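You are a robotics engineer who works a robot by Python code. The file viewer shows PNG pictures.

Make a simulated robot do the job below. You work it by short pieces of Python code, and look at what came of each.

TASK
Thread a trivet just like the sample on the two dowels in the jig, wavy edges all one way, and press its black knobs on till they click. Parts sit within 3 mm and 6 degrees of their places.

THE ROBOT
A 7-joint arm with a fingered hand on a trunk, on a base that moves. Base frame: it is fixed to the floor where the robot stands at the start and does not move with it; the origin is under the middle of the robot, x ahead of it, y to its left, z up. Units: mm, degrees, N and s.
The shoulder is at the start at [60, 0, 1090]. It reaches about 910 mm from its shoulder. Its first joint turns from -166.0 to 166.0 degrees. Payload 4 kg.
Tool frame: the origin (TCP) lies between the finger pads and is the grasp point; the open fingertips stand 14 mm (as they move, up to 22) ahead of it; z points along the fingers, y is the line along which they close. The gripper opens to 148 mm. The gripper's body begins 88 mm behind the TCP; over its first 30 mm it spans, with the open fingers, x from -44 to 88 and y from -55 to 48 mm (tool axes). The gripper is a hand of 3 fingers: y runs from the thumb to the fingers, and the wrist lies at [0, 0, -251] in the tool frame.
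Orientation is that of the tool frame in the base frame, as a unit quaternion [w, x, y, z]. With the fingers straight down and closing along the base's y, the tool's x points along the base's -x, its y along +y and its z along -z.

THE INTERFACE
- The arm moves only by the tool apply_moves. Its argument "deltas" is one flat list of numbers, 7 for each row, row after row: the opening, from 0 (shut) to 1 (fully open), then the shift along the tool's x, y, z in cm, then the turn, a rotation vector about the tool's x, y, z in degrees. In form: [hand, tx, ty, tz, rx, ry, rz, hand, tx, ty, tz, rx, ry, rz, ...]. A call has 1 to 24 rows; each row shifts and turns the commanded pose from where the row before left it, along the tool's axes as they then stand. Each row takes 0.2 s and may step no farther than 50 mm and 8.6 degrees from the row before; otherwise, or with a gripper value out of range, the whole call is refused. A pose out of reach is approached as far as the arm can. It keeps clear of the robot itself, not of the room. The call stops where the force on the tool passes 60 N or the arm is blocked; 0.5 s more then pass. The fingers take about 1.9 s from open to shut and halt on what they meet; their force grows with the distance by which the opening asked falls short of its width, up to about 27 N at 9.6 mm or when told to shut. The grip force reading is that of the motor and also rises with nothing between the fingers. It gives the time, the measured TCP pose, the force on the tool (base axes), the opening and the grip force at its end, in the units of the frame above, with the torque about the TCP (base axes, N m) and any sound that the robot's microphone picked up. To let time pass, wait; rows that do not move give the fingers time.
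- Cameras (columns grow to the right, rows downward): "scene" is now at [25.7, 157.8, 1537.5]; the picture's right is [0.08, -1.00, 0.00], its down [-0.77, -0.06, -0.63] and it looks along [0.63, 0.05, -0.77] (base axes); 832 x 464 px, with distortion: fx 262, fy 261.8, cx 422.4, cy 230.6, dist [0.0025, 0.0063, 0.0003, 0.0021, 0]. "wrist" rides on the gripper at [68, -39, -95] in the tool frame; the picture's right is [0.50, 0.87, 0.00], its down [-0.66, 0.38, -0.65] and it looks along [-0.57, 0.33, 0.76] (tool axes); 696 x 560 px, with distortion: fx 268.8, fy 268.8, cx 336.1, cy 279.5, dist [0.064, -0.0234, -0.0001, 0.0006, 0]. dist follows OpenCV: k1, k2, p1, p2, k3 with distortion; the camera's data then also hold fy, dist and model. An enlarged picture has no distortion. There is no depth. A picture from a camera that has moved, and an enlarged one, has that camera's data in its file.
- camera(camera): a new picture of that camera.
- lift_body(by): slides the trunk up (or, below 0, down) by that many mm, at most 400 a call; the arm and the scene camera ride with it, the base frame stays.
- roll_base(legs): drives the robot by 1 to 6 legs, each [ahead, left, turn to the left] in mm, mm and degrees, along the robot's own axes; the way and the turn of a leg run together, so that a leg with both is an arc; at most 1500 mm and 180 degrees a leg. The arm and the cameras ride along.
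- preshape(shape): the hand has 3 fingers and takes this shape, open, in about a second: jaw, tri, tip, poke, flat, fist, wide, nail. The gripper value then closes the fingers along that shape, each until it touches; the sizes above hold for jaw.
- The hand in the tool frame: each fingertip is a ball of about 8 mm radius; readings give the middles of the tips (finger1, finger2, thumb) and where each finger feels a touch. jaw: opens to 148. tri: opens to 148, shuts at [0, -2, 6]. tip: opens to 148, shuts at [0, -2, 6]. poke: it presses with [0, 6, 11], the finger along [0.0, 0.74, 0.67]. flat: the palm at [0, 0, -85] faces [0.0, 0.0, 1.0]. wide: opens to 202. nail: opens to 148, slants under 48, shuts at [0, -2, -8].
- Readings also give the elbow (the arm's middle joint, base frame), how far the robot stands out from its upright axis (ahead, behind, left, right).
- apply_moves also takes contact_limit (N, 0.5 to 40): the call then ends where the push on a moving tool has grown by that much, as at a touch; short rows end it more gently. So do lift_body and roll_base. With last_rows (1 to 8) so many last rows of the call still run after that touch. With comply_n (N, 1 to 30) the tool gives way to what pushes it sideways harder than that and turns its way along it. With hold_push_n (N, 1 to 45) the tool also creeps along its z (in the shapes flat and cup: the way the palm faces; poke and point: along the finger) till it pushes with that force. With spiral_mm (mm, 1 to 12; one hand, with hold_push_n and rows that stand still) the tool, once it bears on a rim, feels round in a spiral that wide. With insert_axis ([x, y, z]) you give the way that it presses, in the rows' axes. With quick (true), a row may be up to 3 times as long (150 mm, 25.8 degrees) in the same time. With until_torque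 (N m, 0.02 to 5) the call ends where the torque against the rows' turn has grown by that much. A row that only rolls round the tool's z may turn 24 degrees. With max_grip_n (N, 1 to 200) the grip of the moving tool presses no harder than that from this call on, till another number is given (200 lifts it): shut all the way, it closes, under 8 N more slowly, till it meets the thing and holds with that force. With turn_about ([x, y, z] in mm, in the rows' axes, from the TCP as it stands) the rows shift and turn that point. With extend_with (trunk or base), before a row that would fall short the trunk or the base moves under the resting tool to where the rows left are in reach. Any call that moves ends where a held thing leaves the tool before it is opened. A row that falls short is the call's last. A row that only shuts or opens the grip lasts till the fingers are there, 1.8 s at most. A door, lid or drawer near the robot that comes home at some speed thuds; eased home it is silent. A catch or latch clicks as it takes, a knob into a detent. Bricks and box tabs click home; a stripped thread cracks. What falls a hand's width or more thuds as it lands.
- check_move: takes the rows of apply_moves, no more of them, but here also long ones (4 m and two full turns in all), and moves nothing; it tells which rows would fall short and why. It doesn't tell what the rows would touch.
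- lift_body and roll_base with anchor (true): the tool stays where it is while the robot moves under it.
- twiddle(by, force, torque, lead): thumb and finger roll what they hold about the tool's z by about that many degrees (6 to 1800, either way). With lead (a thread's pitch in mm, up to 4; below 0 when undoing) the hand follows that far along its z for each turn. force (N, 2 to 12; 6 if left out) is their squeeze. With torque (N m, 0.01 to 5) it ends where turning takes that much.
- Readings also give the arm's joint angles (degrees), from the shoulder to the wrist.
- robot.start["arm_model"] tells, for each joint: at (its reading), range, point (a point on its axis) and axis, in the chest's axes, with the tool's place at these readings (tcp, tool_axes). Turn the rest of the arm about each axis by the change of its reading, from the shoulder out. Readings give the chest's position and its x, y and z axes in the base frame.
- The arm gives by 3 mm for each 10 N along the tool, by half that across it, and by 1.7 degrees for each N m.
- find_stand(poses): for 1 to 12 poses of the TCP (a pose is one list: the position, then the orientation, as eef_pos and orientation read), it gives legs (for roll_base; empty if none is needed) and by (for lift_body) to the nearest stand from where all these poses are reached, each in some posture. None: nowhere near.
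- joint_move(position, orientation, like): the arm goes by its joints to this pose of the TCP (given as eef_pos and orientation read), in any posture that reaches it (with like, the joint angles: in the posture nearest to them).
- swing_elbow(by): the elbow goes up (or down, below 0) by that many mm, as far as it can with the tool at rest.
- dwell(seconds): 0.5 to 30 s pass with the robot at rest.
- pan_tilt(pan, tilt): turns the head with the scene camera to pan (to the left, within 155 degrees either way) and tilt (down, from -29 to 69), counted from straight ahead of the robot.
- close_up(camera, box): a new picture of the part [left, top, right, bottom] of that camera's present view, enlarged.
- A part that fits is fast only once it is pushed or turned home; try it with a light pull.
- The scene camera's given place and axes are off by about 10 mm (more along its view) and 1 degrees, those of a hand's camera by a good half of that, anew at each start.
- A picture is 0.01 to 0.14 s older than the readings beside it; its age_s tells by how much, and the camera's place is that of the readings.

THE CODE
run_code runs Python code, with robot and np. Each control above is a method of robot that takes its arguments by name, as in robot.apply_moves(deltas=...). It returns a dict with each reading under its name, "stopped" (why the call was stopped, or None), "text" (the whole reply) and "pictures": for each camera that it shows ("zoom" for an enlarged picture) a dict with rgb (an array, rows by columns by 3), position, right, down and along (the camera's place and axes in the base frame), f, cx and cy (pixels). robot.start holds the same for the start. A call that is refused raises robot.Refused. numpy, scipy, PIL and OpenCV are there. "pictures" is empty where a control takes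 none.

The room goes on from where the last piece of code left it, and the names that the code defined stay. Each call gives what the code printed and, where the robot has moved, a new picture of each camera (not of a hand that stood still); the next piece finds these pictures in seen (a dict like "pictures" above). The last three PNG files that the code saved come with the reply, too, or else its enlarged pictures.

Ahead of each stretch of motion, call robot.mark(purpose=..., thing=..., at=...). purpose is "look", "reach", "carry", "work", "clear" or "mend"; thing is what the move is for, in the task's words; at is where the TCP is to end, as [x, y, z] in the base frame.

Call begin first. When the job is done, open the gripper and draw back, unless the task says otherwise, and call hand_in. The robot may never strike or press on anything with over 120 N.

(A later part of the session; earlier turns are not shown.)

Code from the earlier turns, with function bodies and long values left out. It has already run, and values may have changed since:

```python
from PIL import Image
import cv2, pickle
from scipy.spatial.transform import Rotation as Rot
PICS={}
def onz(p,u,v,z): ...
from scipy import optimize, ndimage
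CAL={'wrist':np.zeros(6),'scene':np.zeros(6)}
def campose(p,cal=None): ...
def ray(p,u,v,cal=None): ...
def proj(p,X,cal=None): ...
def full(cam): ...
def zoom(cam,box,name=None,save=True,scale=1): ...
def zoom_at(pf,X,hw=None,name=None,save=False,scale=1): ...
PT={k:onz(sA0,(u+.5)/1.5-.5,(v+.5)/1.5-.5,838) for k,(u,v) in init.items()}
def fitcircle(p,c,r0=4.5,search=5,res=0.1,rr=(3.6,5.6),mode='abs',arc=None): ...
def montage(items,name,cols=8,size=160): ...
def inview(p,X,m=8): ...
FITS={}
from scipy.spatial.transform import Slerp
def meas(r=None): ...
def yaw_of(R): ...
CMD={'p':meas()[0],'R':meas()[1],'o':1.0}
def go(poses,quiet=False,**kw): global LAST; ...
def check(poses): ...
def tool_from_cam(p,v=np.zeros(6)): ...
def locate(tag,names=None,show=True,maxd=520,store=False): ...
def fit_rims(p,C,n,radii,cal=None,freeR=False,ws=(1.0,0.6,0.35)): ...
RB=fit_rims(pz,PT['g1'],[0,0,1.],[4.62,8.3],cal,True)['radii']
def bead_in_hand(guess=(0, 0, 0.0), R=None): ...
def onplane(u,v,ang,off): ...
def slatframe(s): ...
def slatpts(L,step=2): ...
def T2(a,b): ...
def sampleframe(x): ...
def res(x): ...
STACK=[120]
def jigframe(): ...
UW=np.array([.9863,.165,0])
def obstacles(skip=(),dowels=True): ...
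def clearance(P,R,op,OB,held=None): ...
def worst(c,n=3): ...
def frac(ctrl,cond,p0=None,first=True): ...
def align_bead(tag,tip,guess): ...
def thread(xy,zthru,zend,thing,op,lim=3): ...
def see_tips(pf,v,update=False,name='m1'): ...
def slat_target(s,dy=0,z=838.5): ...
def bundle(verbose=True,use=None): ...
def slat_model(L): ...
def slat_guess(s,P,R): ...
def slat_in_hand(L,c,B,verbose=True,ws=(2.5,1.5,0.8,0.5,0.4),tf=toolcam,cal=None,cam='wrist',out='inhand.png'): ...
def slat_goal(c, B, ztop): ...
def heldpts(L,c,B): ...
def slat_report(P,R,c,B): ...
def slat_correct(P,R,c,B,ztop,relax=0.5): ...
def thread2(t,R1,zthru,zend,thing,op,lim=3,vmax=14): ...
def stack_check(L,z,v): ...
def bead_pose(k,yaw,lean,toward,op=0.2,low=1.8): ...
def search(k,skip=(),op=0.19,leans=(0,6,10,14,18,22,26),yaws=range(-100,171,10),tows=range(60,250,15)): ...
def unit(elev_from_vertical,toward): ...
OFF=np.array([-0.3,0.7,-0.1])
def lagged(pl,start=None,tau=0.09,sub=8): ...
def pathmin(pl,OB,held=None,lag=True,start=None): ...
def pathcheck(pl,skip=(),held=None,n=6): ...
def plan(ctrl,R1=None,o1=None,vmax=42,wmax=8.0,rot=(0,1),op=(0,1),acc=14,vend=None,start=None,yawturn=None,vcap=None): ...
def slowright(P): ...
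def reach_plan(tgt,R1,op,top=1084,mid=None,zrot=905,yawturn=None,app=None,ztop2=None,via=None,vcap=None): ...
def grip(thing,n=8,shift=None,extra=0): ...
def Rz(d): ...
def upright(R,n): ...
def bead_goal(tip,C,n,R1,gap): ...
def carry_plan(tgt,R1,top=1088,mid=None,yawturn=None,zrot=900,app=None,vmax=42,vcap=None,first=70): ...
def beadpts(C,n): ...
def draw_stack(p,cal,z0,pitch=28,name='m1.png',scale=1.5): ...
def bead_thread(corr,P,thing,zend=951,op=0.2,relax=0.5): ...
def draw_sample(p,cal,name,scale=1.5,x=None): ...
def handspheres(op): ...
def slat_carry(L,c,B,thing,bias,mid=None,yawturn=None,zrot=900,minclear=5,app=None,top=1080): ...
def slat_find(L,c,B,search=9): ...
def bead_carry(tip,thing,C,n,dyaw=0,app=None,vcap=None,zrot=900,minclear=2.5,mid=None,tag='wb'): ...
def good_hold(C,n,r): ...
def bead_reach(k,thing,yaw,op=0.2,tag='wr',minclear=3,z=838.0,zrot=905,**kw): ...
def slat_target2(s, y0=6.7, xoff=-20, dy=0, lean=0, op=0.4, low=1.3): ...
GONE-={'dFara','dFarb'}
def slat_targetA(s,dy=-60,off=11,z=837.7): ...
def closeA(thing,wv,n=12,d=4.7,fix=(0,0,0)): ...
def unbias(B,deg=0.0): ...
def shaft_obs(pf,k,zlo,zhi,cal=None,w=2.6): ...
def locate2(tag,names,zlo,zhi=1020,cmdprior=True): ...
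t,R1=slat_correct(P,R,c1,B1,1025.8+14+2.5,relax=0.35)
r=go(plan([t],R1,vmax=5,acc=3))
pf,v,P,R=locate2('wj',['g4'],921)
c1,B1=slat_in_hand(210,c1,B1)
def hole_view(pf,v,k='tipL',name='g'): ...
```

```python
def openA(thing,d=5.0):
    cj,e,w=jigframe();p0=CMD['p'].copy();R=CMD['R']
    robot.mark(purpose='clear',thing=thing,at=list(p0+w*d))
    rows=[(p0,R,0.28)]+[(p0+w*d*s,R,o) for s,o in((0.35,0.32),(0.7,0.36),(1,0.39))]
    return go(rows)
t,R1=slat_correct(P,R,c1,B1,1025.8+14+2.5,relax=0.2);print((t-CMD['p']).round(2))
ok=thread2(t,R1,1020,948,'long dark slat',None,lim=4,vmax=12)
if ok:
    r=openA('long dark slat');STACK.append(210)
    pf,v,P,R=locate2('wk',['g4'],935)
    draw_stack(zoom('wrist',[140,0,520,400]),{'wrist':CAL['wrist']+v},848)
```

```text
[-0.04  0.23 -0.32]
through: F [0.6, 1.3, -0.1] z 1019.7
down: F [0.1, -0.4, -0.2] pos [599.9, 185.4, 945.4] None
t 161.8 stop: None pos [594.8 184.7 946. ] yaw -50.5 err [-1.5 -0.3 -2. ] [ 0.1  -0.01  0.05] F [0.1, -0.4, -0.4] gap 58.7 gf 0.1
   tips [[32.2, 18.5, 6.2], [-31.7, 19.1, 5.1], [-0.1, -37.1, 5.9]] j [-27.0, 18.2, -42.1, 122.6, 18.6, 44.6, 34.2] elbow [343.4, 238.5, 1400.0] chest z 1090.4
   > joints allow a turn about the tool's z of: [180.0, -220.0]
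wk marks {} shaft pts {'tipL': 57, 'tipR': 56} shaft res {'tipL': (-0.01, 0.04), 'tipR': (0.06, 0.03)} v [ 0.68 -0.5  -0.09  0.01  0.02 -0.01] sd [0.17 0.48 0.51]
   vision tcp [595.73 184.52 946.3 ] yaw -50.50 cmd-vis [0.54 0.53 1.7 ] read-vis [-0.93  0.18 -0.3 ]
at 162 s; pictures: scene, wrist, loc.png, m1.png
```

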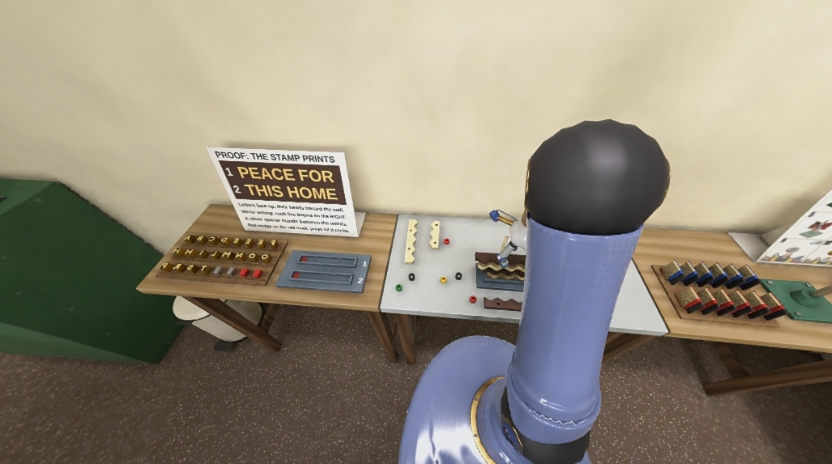

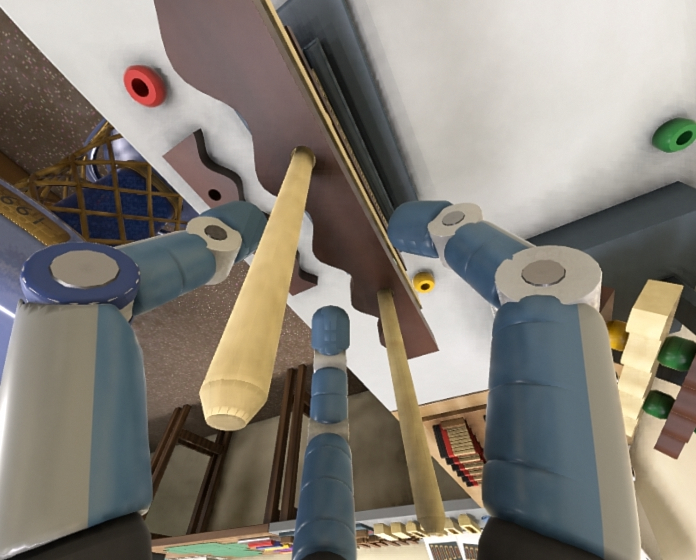

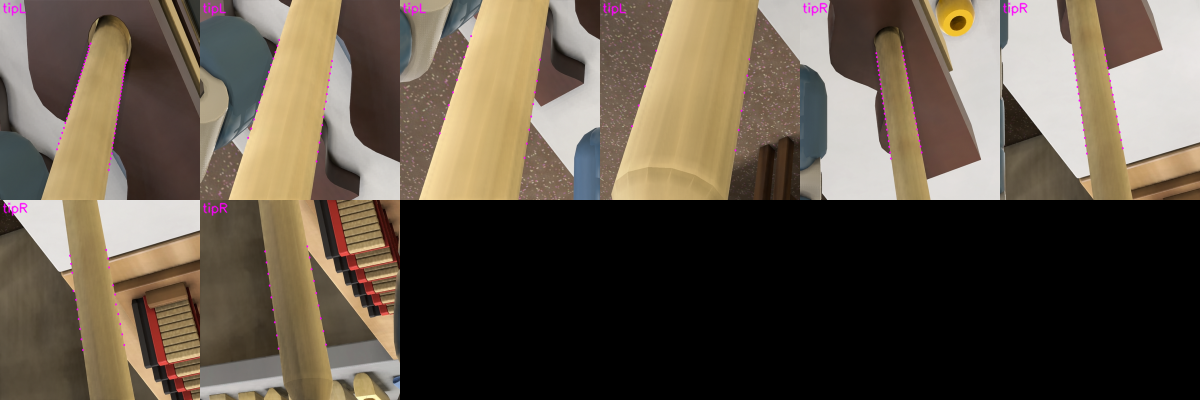

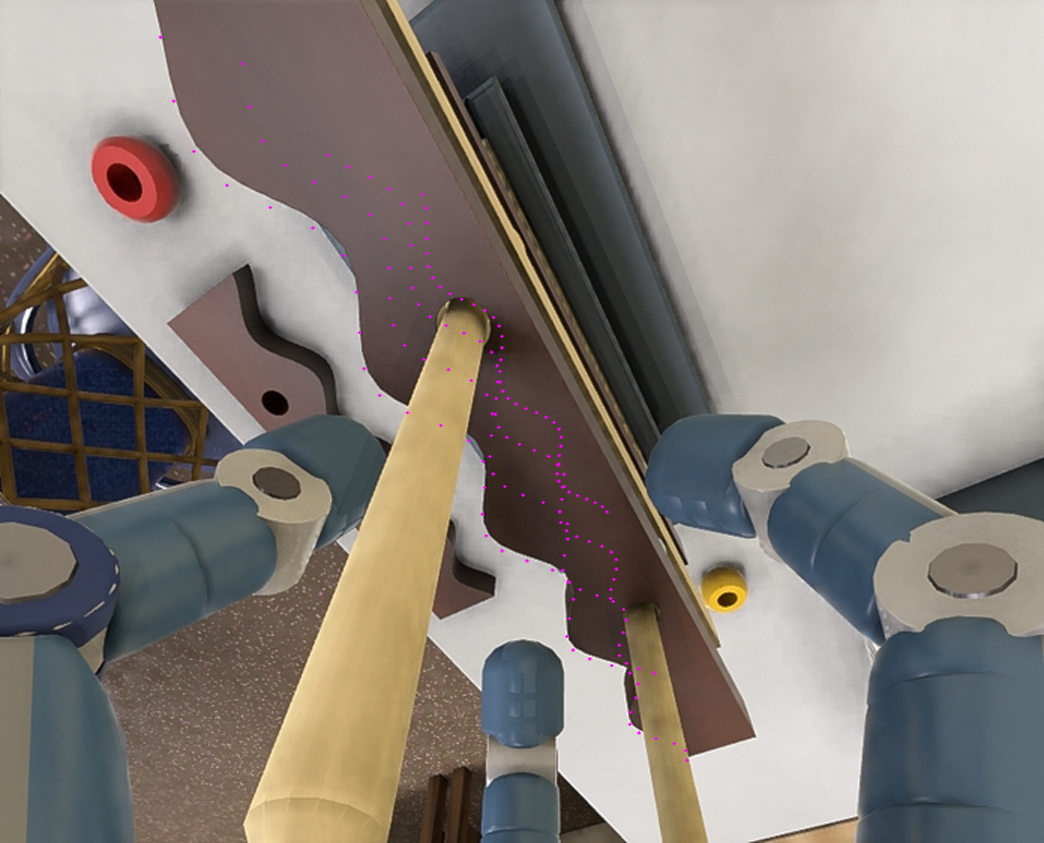

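```python
WALL=873.
print(PT['g4'],PT['g4']@UW)
OB=obstacles(['g4']);res_=[]
for lean in (18,19,20,21,22,23,24):
  for yaw in range(-5,26,3):
    for dt in (-10,-5,0,5,10):
      tw=yaw+120+dt
      P1,R1,h=bead_pose('g4',yaw,lean,tw,0.17,low=0.2);P1=P1+1.5*unit(90,tw);c=clearance(P1,R1,0.17,OB);res_.append((round(min(c.values()),1),yaw,lean,tw,worst(c,4),h.round(1).tolist()))
for lean in (18,19,20,21,22,23,24):
    for x in sorted([x for x in res_ if x[2]==lean],key=lambda x:-x[0])[:2]:print(x)
```

```text
[825.73828148 127.38274491 836.5       ] 835.4438199337995
(np.float64(4.0), 10, 18, 130, [('palm-sample', 4.0), ('wall', 4.6), ('fing-box', 6.4), ('fing-sample', 32.2)], [8.2, 17.7, 8.2])
(np.float64(3.4), 7, 18, 132, [('wall', 3.4), ('palm-sample', 5.0), ('fing-box', 5.4), ('fing-sample', 29.0)], [9.2, 18.2, 8.2])
(np.float64(5.4), 10, 19, 130, [('wall', 5.4), ('palm-sample', 5.4), ('fing-box', 7.0), ('fing-sample', 31.8)], [8.2, 18.3, 8.2])
(np.float64(4.6), 7, 19, 137, [('palm-sample', 4.6), ('fing-box', 5.5), ('wall', 6.5), ('fing-sample', 25.7)], [10.2, 19.1, 8.2])
(np.float64(6.1), 10, 20, 130, [('wall', 6.1), ('palm-sample', 6.7), ('fing-box', 7.6), ('fing-sample', 31.5)], [8.2, 18.8, 8.2])
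(np.float64(5.7), 7, 20, 137, [('palm-sample', 5.7), ('fing-box', 6.1), ('wall', 7.4), ('fing-sample', 25.1)], [10.3, 19.7, 8.2])
(np.float64(6.8), 10, 21, 130, [('wall', 6.8), ('palm-sample', 8.1), ('fing-box', 8.2), ('fing-sample', 31.2)], [8.2, 19.3, 8.2])
(np.float64(6.7), 7, 21, 137, [('fing-box', 6.7), ('palm-sample', 6.9), ('wall', 8.3), ('fing-sample', 24.6)], [10.4, 20.2, 8.2])
(np.float64(7.7), 10, 22, 135, [('palm-sample', 7.7), ('fing-box', 8.4), ('wall', 10.3), ('fing-sample', 27.7)], [9.4, 20.3, 8.2])
(np.float64(7.5), 10, 22, 130, [('wall', 7.5), ('fing-box', 8.8), ('palm-sample', 9.5), ('fing-sample', 31.0)], [8.2, 19.8, 8.2])
(np.float64(9.0), 10, 23, 135, [('palm-sample', 9.0), ('fing-box', 9.0), ('wall', 11.1), ('fing-sample', 27.4)], [9.4, 20.8, 8.2])
(np.float64(8.4), 13, 23, 133, [('palm-sample', 8.4), ('fing-box', 10.1), ('wall', 10.1), ('fing-sample', 31.0)], [8.2, 20.3, 8.2])
(np.float64(9.8), 13, 24, 133, [('palm-sample', 9.8), ('fing-box', 10.7), ('wall', 11.2), ('fing-sample', 30.8)], [8.2, 20.8, 8.2])
(np.float64(9.7), 10, 24, 135, [('fing-box', 9.7), ('palm-sample', 10.3), ('wall', 11.9), ('fing-sample', 27.2)], [9.5, 21.3, 8.2])
at 162 s; pictures: none, as the robot has not moved
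```

```python
TW=130;dv=unit(90,TW)
P1,R1,h=bead_pose('g4',10,18,TW,0.17,low=0.2);P1=P1+1.5*dv
res_=[]
for el,az in [(18,130),(22,130),(22,120),(26,125),(26,115),(30,120),(24,110)]:
    a=unit(el,az);a=a/a[2];pl=reach_plan(P1+a*9+OFF,R1,0.17,app=a,zrot=1000,vcap=slowright,ztop2=1060);b=pathmin(pl,OB);res_.append((min(b[k][0] for k in b if k!='palm-dowel'),el,az,[(k,)+b[k] for k in sorted(b,key=lambda k:b[k][0])[:5]]))
res_.sort(key=lambda x:-x[0])
for x in res_[:4]:print(x)
_,el,az,info=res_[0];a=unit(el,az);APP=a/a[2]
pl=reach_plan(P1+APP*9+[-0.3,1.0,0.7],R1,0.17,app=APP,zrot=1000,vcap=slowright,ztop2=1060);check(pl)
```

```text
(6.5, 26, 125, [('wall', 6.5, 'z848'), ('fing-stack', 7.2, '~z948'), ('palm-sample', 7.3, 'z848'), ('palm-dowel', 7.8, '~z948'), ('fing-box', 12.9, 'z848')])
(6.4, 22, 130, [('palm-sample', 6.4, 'z848'), ('wall', 6.5, 'z848'), ('fing-stack', 7.2, '~z948'), ('palm-dowel', 7.8, '~z948'), ('fing-box', 12.2, 'z848')])
(6.4, 30, 120, [('wall', 6.4, 'z848'), ('fing-stack', 7.2, '~z948'), ('palm-dowel', 7.8, '~z948'), ('palm-sample', 8.2, 'z848'), ('fing-box', 13.7, 'z848')])
(5.9, 22, 120, [('wall', 5.9, 'z848'), ('palm-sample', 6.7, 'z848'), ('fing-stack', 7.2, '~z948'), ('palm-dowel', 7.8, '~z948'), ('fing-box', 12.4, 'z848')])
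21 rows: every row is in reach
fingertips at the last pose, as now bent (base frame): [[834.0, 168.0, 837.0], [845.0, 107.0, 854.0], [786.0, 127.0, 836.0]]
at 162 s; pictures: scene, wrist
```

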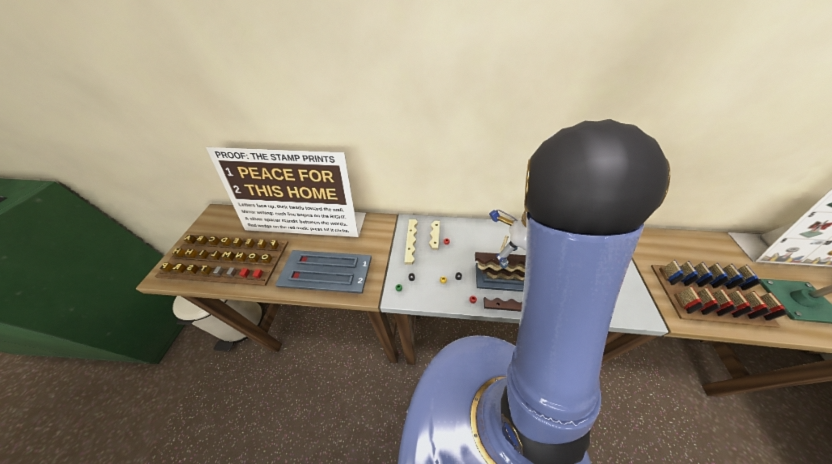

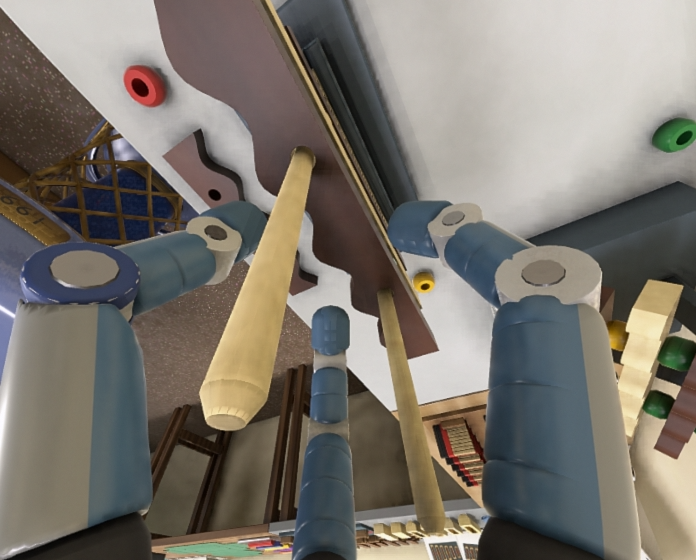

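```python
robot.mark(purpose='reach',thing='green bead',at=list(P1))
r=go(pl)
def one_mark(k,tag):
    # hand place from one bead: its bearing and its size, with the reported turn
    pf=full('wrist');PICS[tag]=pf;p=zoom_at(pf,PT[k]);f=fitcircle(p,PT[k],search=5,rr=(4.4,4.9))
    q=fit_rims(p,f['P'],[0,0,1.],[f['r'],f['r']*RB[1]/RB[0]],None,True);o_,_=campose(p);C0=o_+(q['C']-o_)*RB[1]/q['radii'][1]
    q=fit_rims(p,C0,[0,0,1.],RB);Image.fromarray(q['vis']).save('g.png')
    P,R=tool_from_cam(pf);print('bead seen at',q['C'].round(2),'tilt',np.degrees(q['n'][:2]).round(1),'med %.3f'%q['med'],'given tcp',P.round(2))
    return q['C'],P,R
Cb,Pg,R=one_mark('g4','wl');P=Pg+(PT['g4']-Cb);print('tcp',P.round(2),'cmd-vis',(CMD['p']-P).round(2),'to go',(P1-P).round(2))
```

```text
t 166.4 stop: None pos [821.  135.1 847.1] yaw 11.3 err [ 0.2  0.6 -2.2] [ 0.04 -0.16  0.04] F [0.0, -0.1, 0.2] gap 25.8 gf 0.0
   tips [[17.7, 9.5, 5.3], [-17.6, 10.3, 5.4], [-0.4, -19.7, 5.8]] j [-7.2, 52.8, -25.3, 82.7, 9.5, 36.5, -13.2] elbow [504.3, 251.8, 1266.5] chest z 1090.6
   > joints allow a turn about the tool's z of: [220.0, -200.0]
bead seen at [824.78 128.12 837.12] tilt [ 0.1 -0.2] med 0.022 given tcp [820.71 135.45 848.57]
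tcp [821.66 134.71 847.96] cmd-vis [-0.9  -0.16  1.33] to go [ 1.92 -4.76 -8.37]
at 166 s; pictures: scene, wrist, g.png
```

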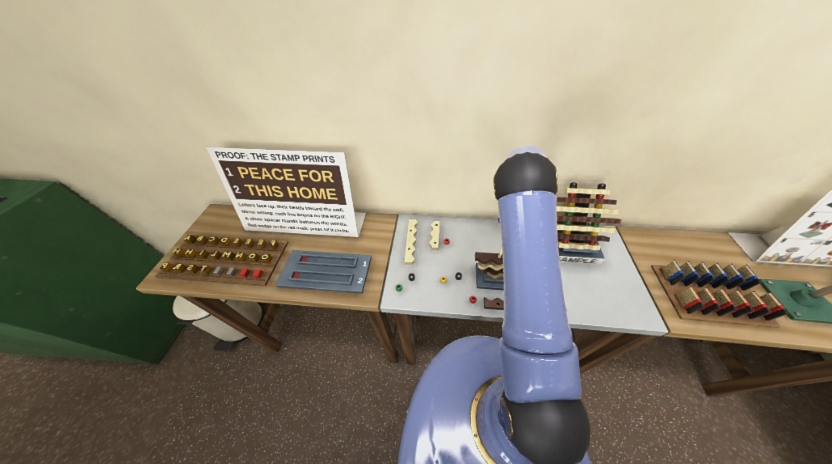

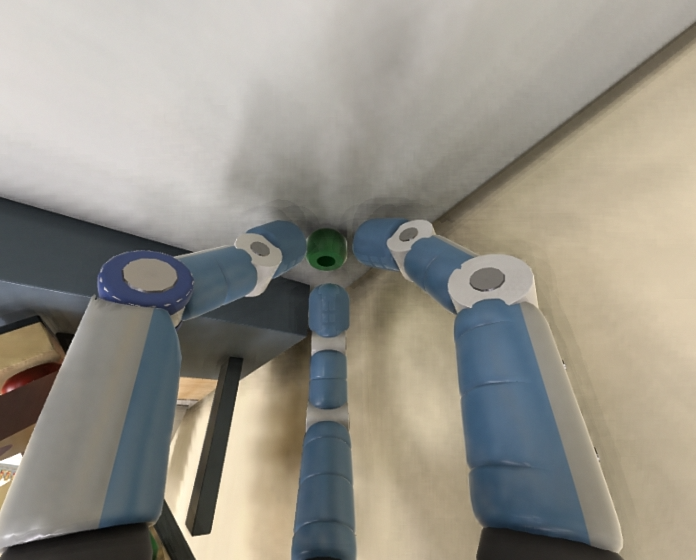

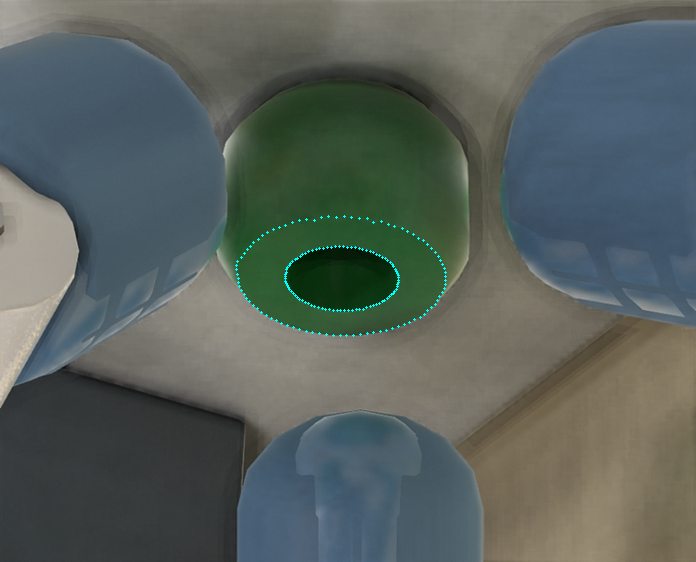

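```python
p0=CMD['p'].copy();d=(P1-P)+[0.1,0.3,-0.3]
rows=[(p0+d*[s,s,sz],CMD['R'],0.17) for s,sz in((0.4,0.2),(0.8,0.45),(1,0.7),(1,0.9),(1,1))]
r=go(rows,contact_limit=2.5)
Cb,Pg,R=one_mark('g4','wm');P=Pg+(PT['g4']-Cb);print('tcp',P.round(2),'cmd-vis',(CMD['p']-P).round(2),'to go',(P1-P).round(2))
print('tips rel. bead axis / over table',[(round(np.linalg.norm((P+R@np.array(t_)-PT['g4'])[:2]),1),round((P+R@np.array(t_))[2]-822.5,1)) for t_ in r['fingertips']])
```

```text
t 167.7 stop: None pos [823.5 131.3 838.6] yaw 11.3 err [ 0.7  1.2 -2. ] [ 0.04 -0.16  0.04] F [-0.3, 0.0, 0.1] gap 25.4 gf 0.1
   tips [[17.7, 9.5, 5.3], [-17.6, 10.3, 5.4], [-0.4, -19.7, 5.8]] j [-6.3, 54.0, -24.9, 82.0, 9.6, 35.9, -13.5] elbow [507.5, 249.2, 1260.1] chest z 1090.6
   > joints allow a turn about the tool's z of: [220.0, -200.0]
bead seen at [823.99 127.17 836.2 ] tilt [ 0.2 -0.2] med 0.023 given tcp [822.44 129.85 838.98]
tcp [824.18 130.07 839.28] cmd-vis [-1.4   0.03  1.34] to go [-0.6  -0.11  0.31]
tips rel. bead axis / over table [(np.float64(21.1), np.float64(8.6)), (np.float64(18.0), np.float64(17.8)), (np.float64(19.6), np.float64(8.3))]
at 168 s; pictures: scene, wrist, g.png
```

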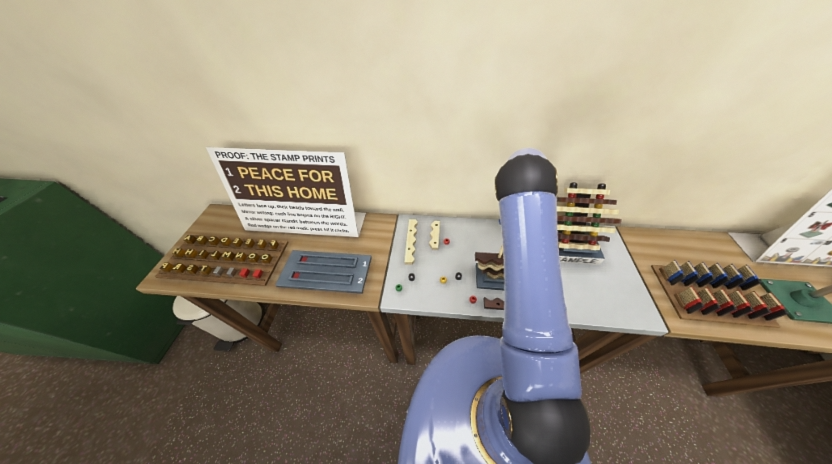

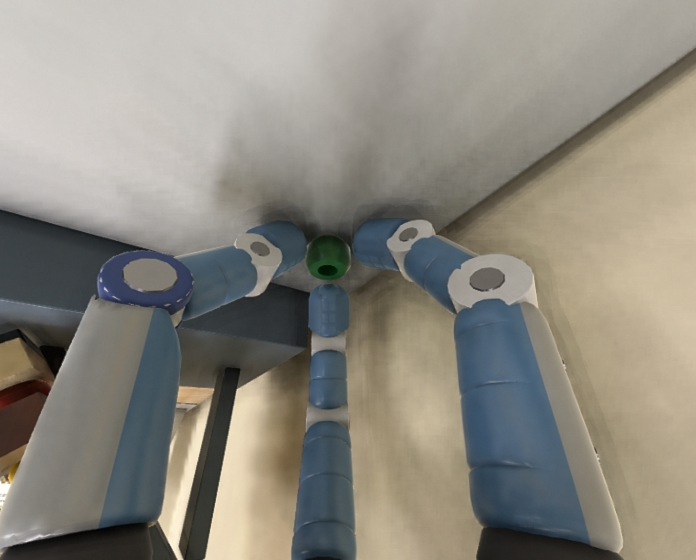

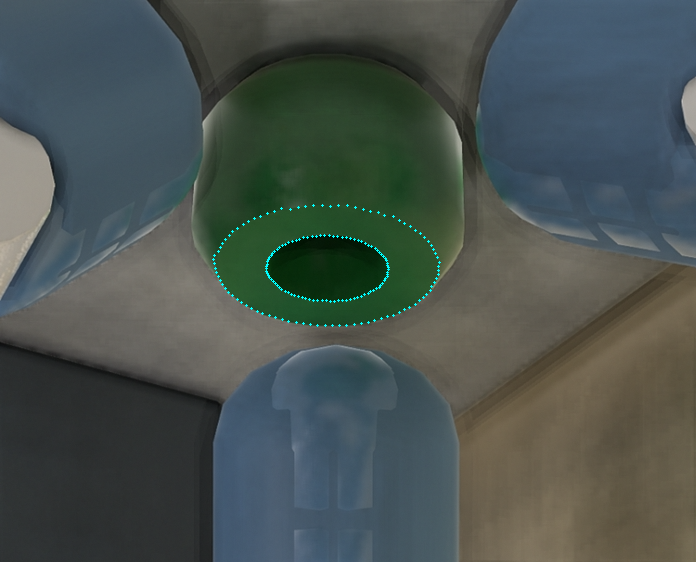

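```python
p0=CMD['p'].copy();D=52
robot.mark(purpose='carry',thing='green bead',at=list(P+dv*D))
rows=[(p0+dv*s,CMD['R'],0.17) for s in (1.5,4,8,13,18,23,28,33,38,43,47,50,52)]
r=go(rows,contact_limit=3)
OLDg4=PT['g4'].copy();PT['g4']=OLDg4+dv*(D-3)
Cb,Pg,R=one_mark('g4','wn');print('bead in tool',(R.T@(Cb-Pg)).round(2))
```

```text
t 170.8 stop: None pos [789.  170.2 839.3] yaw 11.2 err [-0.4  0.3 -1.3] [-0.04 -0.26 -0.03] F [0.0, -0.3, 2.5] gap 24.6 gf 0.0
   tips [[17.7, 9.5, 5.3], [-18.8, 10.8, 6.8], [-0.4, -19.7, 5.8]] j [-13.2, 50.0, -26.4, 91.2, 9.0, 32.1, -9.1] elbow [487.0, 277.6, 1279.1] chest z 1090.6
   > touch: [-, [-15.1, 6.4, 10.9], -]
   > joints allow a turn about the tool's z of: [220.0, -210.0]
bead seen at [796.28 153.76 833.01] tilt [ 2.8 -0.4] med 0.146 given tcp [787.22 170.33 840.63]
bead in tool [-15.1    4.4   12.93]
at 171 s; pictures: scene, wrist, g.png
```

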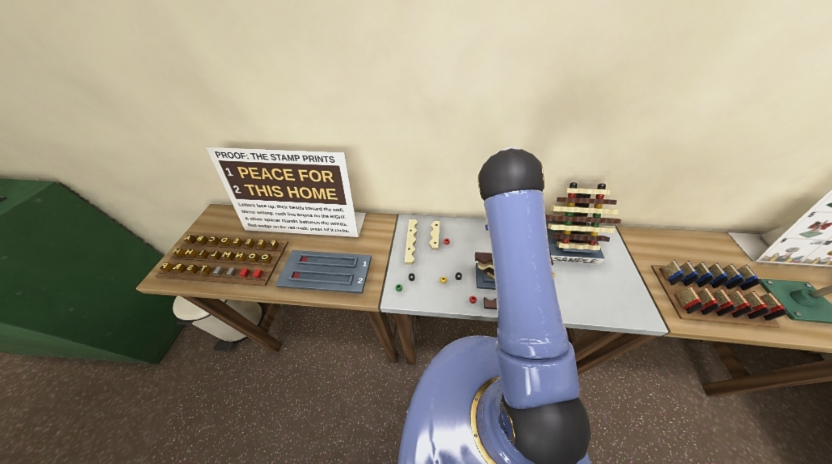

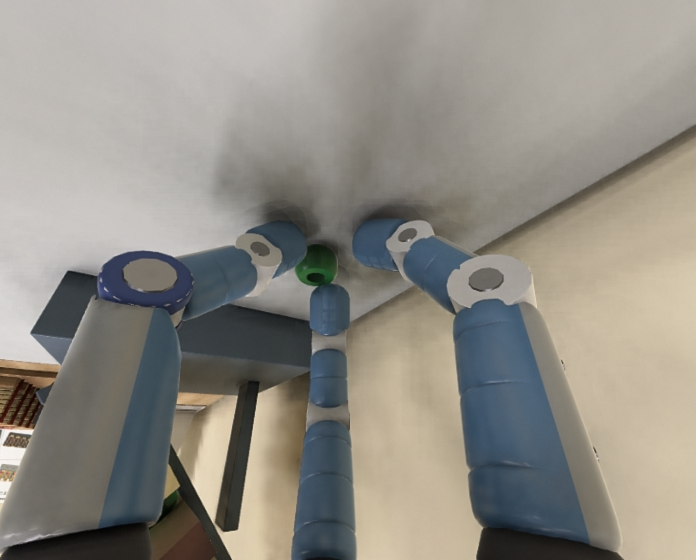

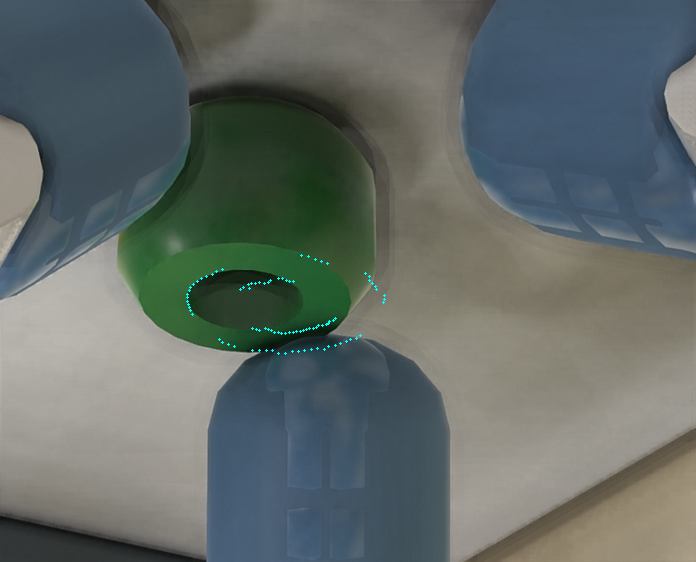

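```python
p0=CMD['p'].copy()
robot.mark(purpose='reach',thing='green bead',at=list(p0+[0,0,5]))
r=go([(p0+[0,0,z],CMD['R'],0.17) for z in(2,4,5)])
pf=full('wrist');PT['g4']=onz(pf,318,268,836.5)
Cb,Pg,R=one_mark('g4','wo');print('bead in tool',(R.T@(Cb-Pg)).round(2))
```

```text
t 171.7 stop: None pos [788.7 170.5 844.5] yaw 11.3 err [-0.7  0.6 -1.1] [ 0.04 -0.16  0.04] F [0.4, -0.2, 0.2] gap 25.0 gf 0.0
   tips [[17.7, 9.5, 5.3], [-17.5, 10.5, 5.3], [-0.4, -19.7, 5.8]] j [-13.3, 49.5, -26.4, 91.1, 8.9, 32.7, -9.2] elbow [486.9, 273.6, 1286.4] chest z 1090.6
   > joints allow a turn about the tool's z of: [220.0, -210.0]
bead seen at [789.17 159.46 836.7 ] tilt [ 0.2 -0.2] med 0.021 given tcp [788.54 169.56 844.52]
bead in tool [-7.67 -2.53  9.91]
at 172 s; pictures: scene, wrist, g.png
```

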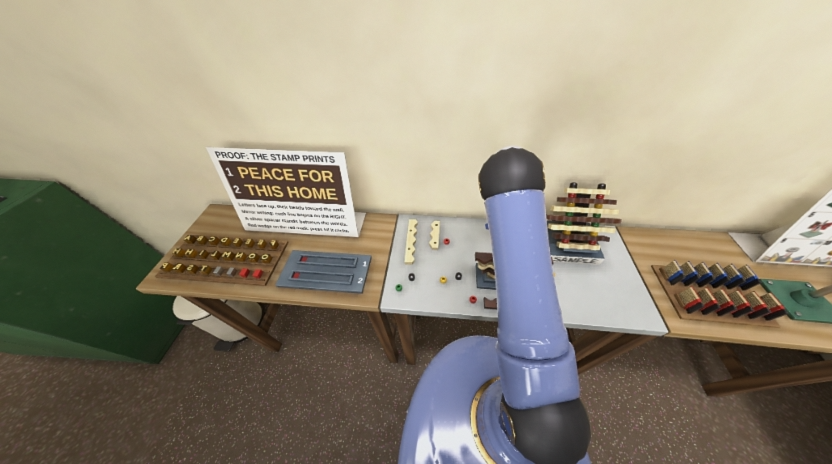

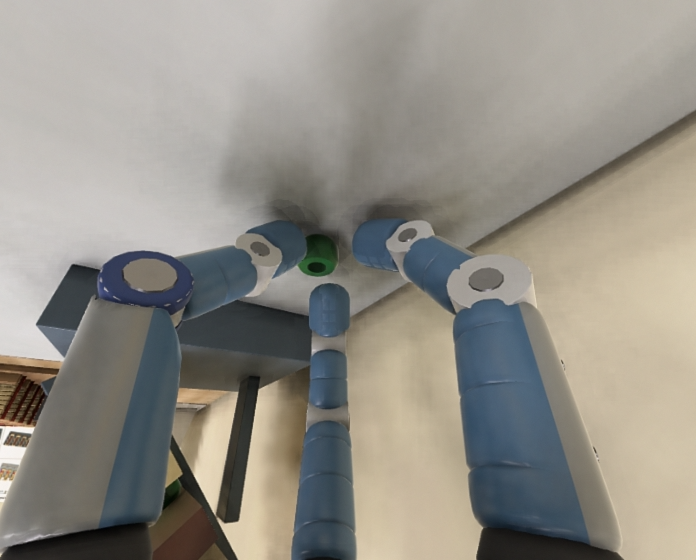

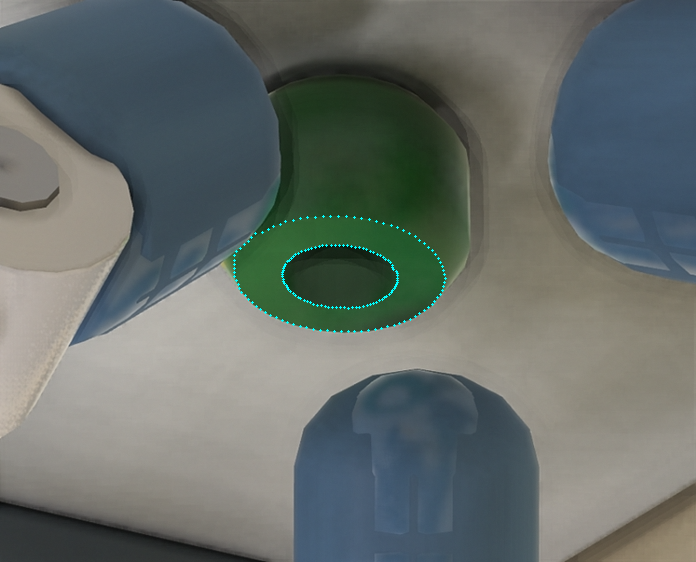

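```python
PT['g4']=np.array([Cb[0]+0.2,Cb[1]+0.2,836.5]);Pn=Pg+(PT['g4']-Cb);off=CMD['p']-Pn;print('off',off.round(2))
for k in [k for k in FITS if k[1]=='g4']:FITS.pop(k)
OB=obstacles(['g4']);res_=[]
for lean in (0,2,4):
  for yaw in range(0,25,5):
    for tw in ((100,130,160) if lean else (0,)):
      P1,R1,h=bead_pose('g4',yaw,lean,tw,0.21,low=0.8);c=clearance(P1,R1,0.21,OB);res_.append((round(min(c.values()),1),yaw,lean,tw,worst(c,3),h.round(1).tolist()))
for lean in (0,2,4):print(sorted([x for x in res_ if x[2]==lean],key=lambda x:-x[0])[0])
P1,R1,h=bead_pose('g4',10,3,130,0.21,low=0.8);t=P1+[-0.9,0.4,1.1]
p0=CMD['p'].copy();sl_=Slerp([0,1],Rot.from_matrix([CMD['R'],R1]))
rows=[]
for s,z,o in((0.15,p0[2]+1.5,0.21),(0.45,p0[2]+1.5,0.22),(0.75,p0[2]+0.5,0.22),(1,p0[2]-2,0.22),(1,t[2]+2,0.21),(1,t[2],0.21)):
    q=p0+(t-p0)*s;q[2]=z;rows.append((q,sl_(s).as_matrix(),o))
OFF=np.array([-0.9,0.4,1.1]);b=pathcheck(rows)
```

```text
off [0.62 0.17 1.3 ]
(np.float64(13.1), 0, 0, 0, [('wall', 13.1), ('palm-sample', 15.9), ('fing-sample', 22.0)], [8.8, 8.8, 8.8])
(np.float64(17.7), 5, 2, 130, [('wall', 17.7), ('palm-sample', 19.0), ('fing-sample', 24.8)], [8.9, 10.1, 8.8])
(np.float64(20.9), 10, 4, 130, [('palm-sample', 20.9), ('wall', 22.2), ('fing-sample', 28.2)], [8.8, 11.3, 8.8])
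6 rows; clearance [('fing-g4', 0.7, '~z845'), ('palm-sample', 19.3, 'z843'), ('wall', 19.8, '~z843'), ('fing-sample', 26.7, 'z843'), ('fing-box', 31.1, 'z839'), ('wrist-sample', 38.5, 'z839')]
at 172 s; pictures: none, as the robot has not moved
```

```python
t=P1+[0,0.3,1.2];rows=[]
for s,z,o in((0.15,p0[2]+2,0.21),(0.45,p0[2]+2,0.22),(0.75,p0[2]+1,0.22),(1,p0[2]-1.5,0.22),(1,t[2]+2,0.21),(1,t[2],0.21)):
    q=p0+(t-p0)*s;q[2]=z;rows.append((q,sl_(s).as_matrix(),o))
robot.mark(purpose='reach',thing='green bead',at=list(P1))
r=go(rows)
Cb,Pg,R=one_mark('g4','wp');print('bead in tool',(R.T@(Cb-Pg)).round(2))
```

```text
t 173.3 stop: None pos [790.1 161.3 838.4] yaw 9.9 err [ 0.9  1.1 -0.7] [ 0.04 -0.06 -0.18] F [0.2, 0.2, 0.1] gap 30.7 gf 0.0
   tips [[20.2, 11.9, 6.3], [-19.9, 12.8, 5.0], [-0.2, -24.2, 6.0]] j [0.3, 52.7, -18.1, 79.5, 16.5, 48.4, -21.2] elbow [515.3, 220.6, 1265.0] chest z 1090.3
   > joints allow a turn about the tool's z of: [220.0, -190.0]
bead seen at [789.9  159.11 836.13] tilt [-0.1 -0. ] med 0.018 given tcp [789.8  159.59 837.27]
bead in tool [-0.45 -0.01  1.16]
at 173 s; pictures: scene, wrist, g.png
```

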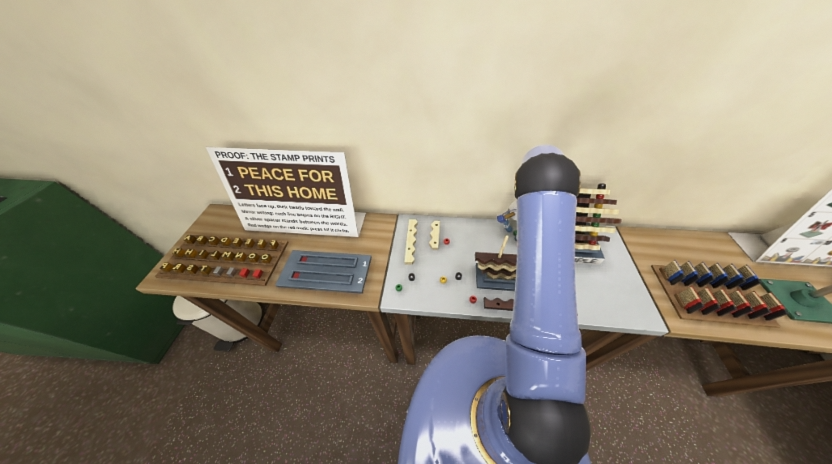

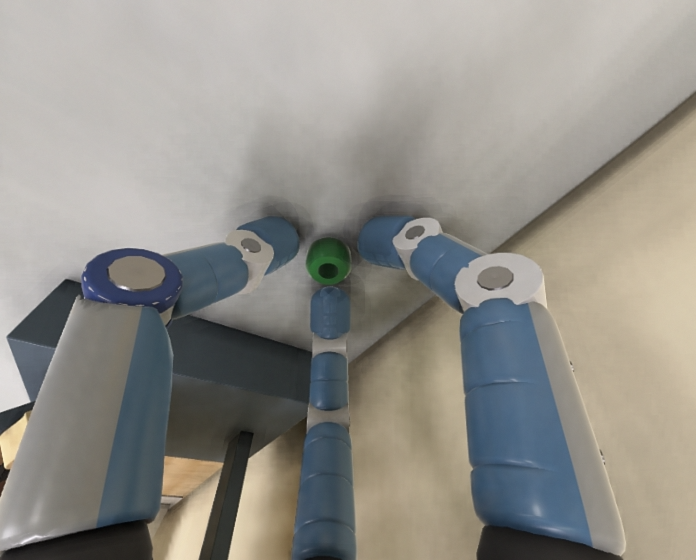

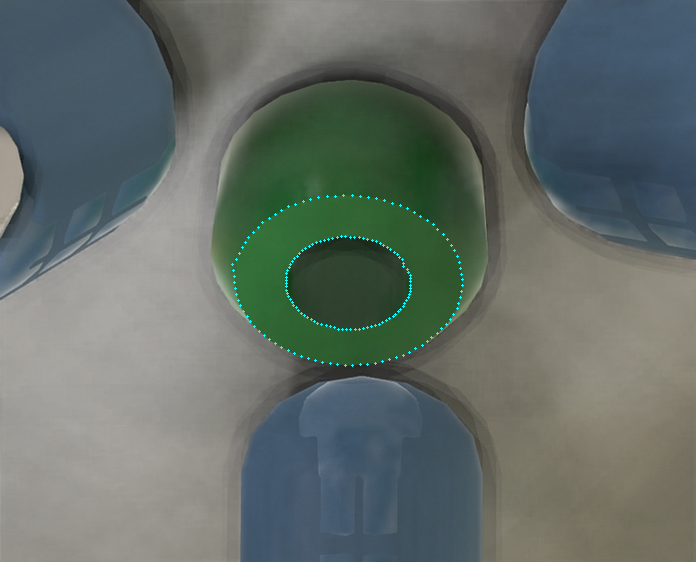

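```python
OFFD=np.array([-0.5,0.5,1.0]);OFF=np.array([-0.3,0.3,1.1])
r=grip('green bead',8,extra=1);GONE.add('g4')
C,n=bead_in_hand((0,0.5,1),CMD['R'])
if good_hold(C,n,r):
    a=unit(10,125)
    out=bead_carry('tipR','green bead',C,n,40,a/a[2],None,zrot=960)
    if out:corr,P,R,C,n=out
```

```text
t 174.7 stop: None pos [790.  161.3 838.4] yaw 9.9 err [ 0.8  1.1 -0.7] [ 0.04 -0.06 -0.18] F [0.3, 0.0, -1.1] gap 17.4 gf 8.3
   tips [[12.8, 8.5, 4.7], [-13.7, 7.3, 5.0], [1.0, -17.1, 4.5]] j [0.2, 52.7, -18.1, 79.5, 16.5, 48.4, -21.2] elbow [515.3, 220.6, 1265.0] chest z 1090.3
   > mean force: [0.12, 0.06, 0.42]
   > touch: [[7.3, 4.2, 5.7], [-9.2, 3.0, 5.1], [0.2, -11.4, 4.9]]
   > joints allow a turn about the tool's z of: [220.0, -190.0]
bead top in tool [ 0.88 -1.51  0.08] tilt [ 0.5 -2.3 -0. ] med 0.019
15 rows; clearance [('held-dowel', 17.2, 'z1056'), ('fing-dowel', 17.8, 'z1056'), ('palm-sample', 19.5, '~z839'), ('wall', 19.7, '~z839'), ('fing-sample', 26.3, '~z861'), ('fing-box', 35.3, '~z839')]
t 178.1 stop: None pos [ 614.2  148.3 1054.2] yaw 50.1 err [-1.1 -0.5 -2.7] [ 0.19 -0.14  0.08] F [-0.2, -1.0, -0.2] gap 17.7 gf 8.4
   tips [[12.8, 6.6, 5.0], [-12.0, 7.2, 4.8], [0.1, -16.9, 4.9]] j [-0.8, 7.4, -15.9, 109.7, 0.4, 61.9, -54.5] elbow [305.7, 184.0, 1420.0] chest z 1090.3
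   > touch: [[8.7, 3.6, 4.1], [-8.7, 3.5, 5.1], [-1.1, -11.7, 5.5]]
   > joints allow a turn about the tool's z of: [230.0, -120.0]
wb n 3 res {'r4': 0.11, 'lShorta': 0.09, 'lShortb': 0.05} v [ 0.26 -0.26 -0.42  0.03  0.09 -0.04]
   vision tcp [ 614.69  147.98 1055.23] yaw 50.09 tilt [ 1.01 -1.74] cmd-vis [0.64 0.78 1.65] read-vis [-0.49  0.32 -1.03]
bead top in tool [ 0.8  -1.78  0.19] tilt [ 0.8  0.  -0. ] med 0.024
tip seen [ 613.96  147.46 1025.79] r 2.15 n 58 map [ 614.19  147.66 1025.79]
corr [ 0.92  0.43 -0.  ] gap above tip 15.2
at 178 s; pictures: scene, wrist, inhand.png
```

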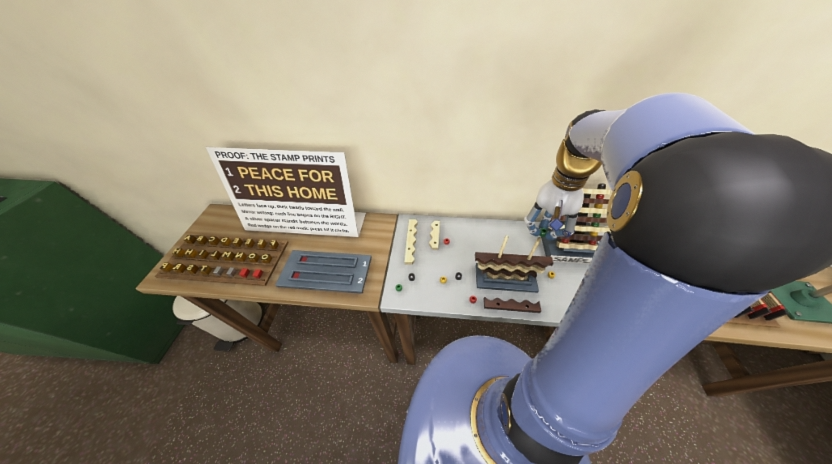

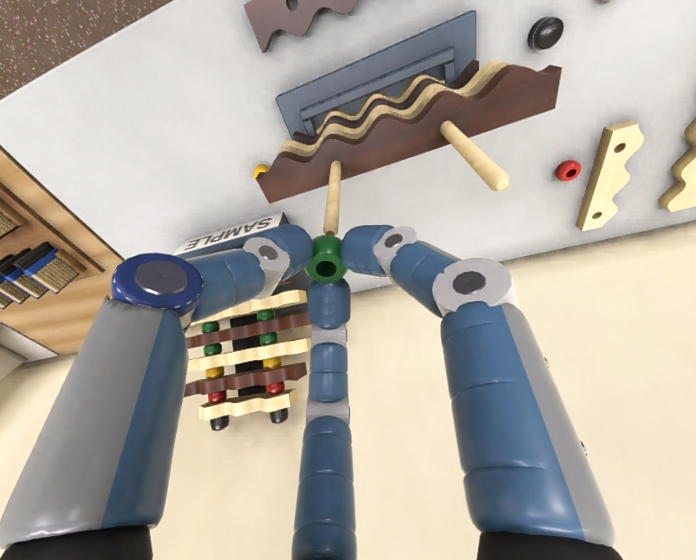

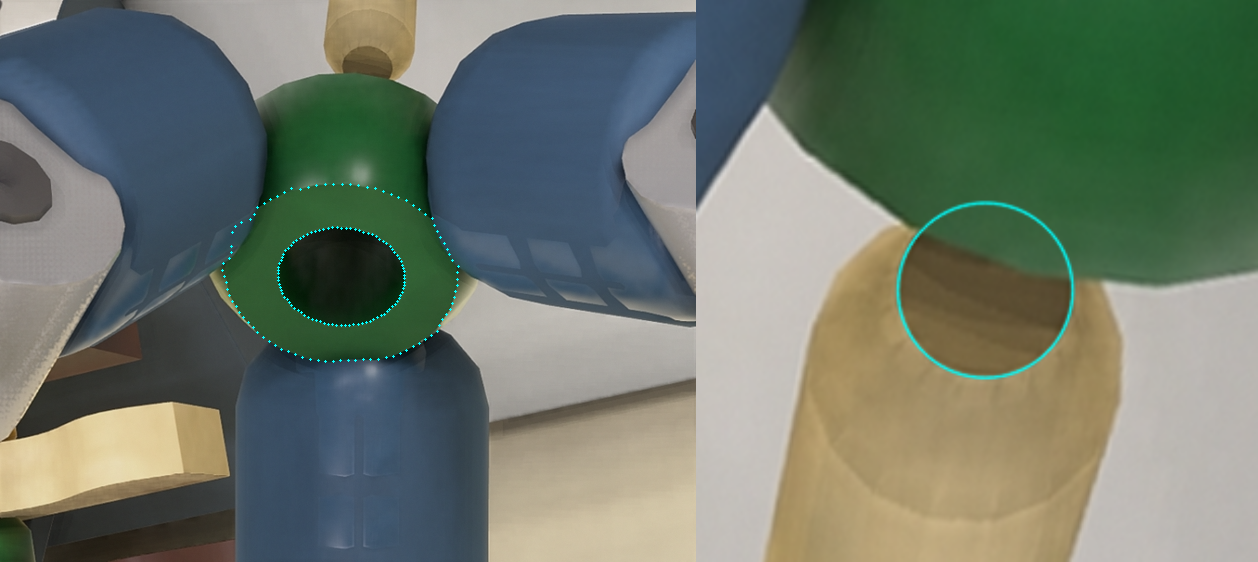

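```python
OFFD=np.array([0.2,0.6,1.4]);OFF=np.array([0.1,0.3,1.2])
ok=bead_thread(corr,P,'green bead',zend=951.5)
if ok:
    e=bead_reach('g1','green bead',72)
    Cb,Pg,R=one_mark('g1','wq');print('bead in tool',(R.T@(Cb-Pg)).round(2))
```

```text
through: F [-0.9, 0.0, -0.7] z 1023.0
down: F [-0.4, -0.1, 0.2] pos [614.7, 149.6, 950.5] None
t 183.3 stop: None pos [614.7 149.6 950.7] yaw 50.1 err [-1.3  0.5 -0.8] [ 0.19 -0.14  0.08] F [-0.5, -0.2, -0.1] gap 29.3 gf 0.1
   tips [[19.1, 10.2, 5.9], [-19.5, 10.9, 5.8], [0.6, -22.4, 5.8]] j [0.8, 16.8, -14.6, 118.7, 3.6, 43.9, -56.7] elbow [356.7, 190.3, 1402.0] chest z 1090.3
   > mean force: [0.14, 0.19, -0.1]
   > joints allow a turn about the tool's z of: [280.0, -170.0]
20 rows; clearance [('fing-stack', 4.5, '~z952'), ('fing-dowel', 7.2, '~z1034'), ('palm-dowel', 10.2, '~z952'), ('fing-k1', 17.5, 'z839'), ('wrist-dowel', 37.3, '~z952'), ('cam-dowel', 55.8, '~z952')]
t 187.7 stop: None pos [489.7 497.2 837.6] yaw 71.9 err [-1.5  1.8 -1.6] [ 0.21 -0.15 -0.06] F [-0.2, 0.4, -0.1] gap 29.3 gf 0.1
   tips [[20.0, 11.3, 5.9], [-20.2, 10.9, 5.7], [0.6, -22.4, 5.8]] j [-34.6, 33.9, 6.2, 115.8, -6.8, 30.3, -15.6] elbow [378.5, 336.2, 1349.4] chest z 1090.5
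   > joints allow a turn about the tool's z of: [250.0, -200.0]
wr n 5 res {'g1': 0.02, 'y1': 0.03, 'lLeftb': 0.12, 'lShorta': 0.03, 'lShortb': 0.17} v [ 0.52 -0.58  0.2  -0.03 -0.04  0.01]
   vision tcp [490.   496.27 838.03] yaw 72.04 tilt [0.04 0.22] cmd-vis [ 1.21 -0.91  1.17] read-vis [-0.3   0.93 -0.43]
tcp - wanted [-1.11  1.21  0.03]
bead seen at [491.33 494.66 837.15] tilt [ 0.1 -0.1] med 0.021 given tcp [490.36 495.89 838.53]
bead in tool [-1.3  -0.87  1.37]
at 188 s; pictures: scene, wrist, x.png, g.png
```

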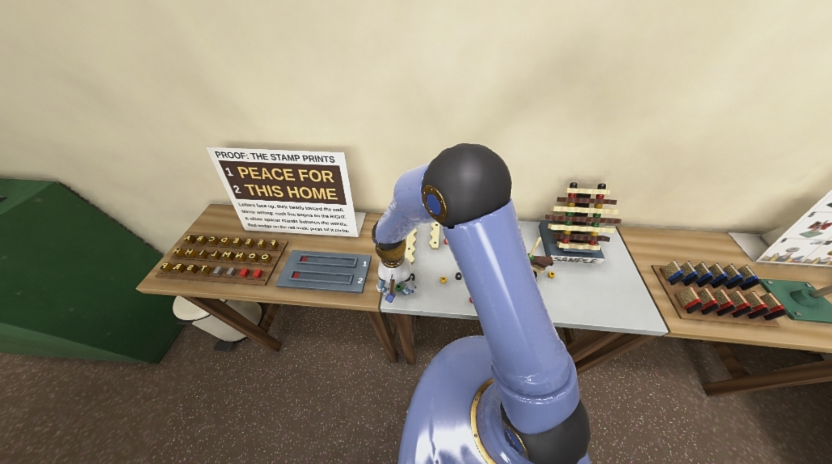

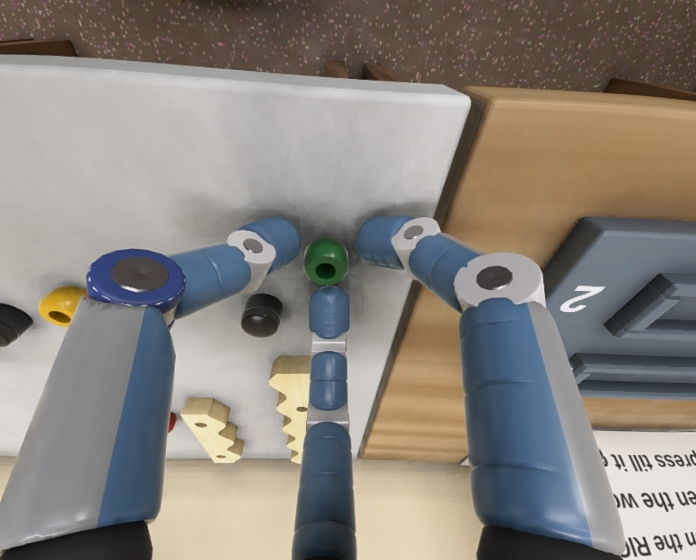

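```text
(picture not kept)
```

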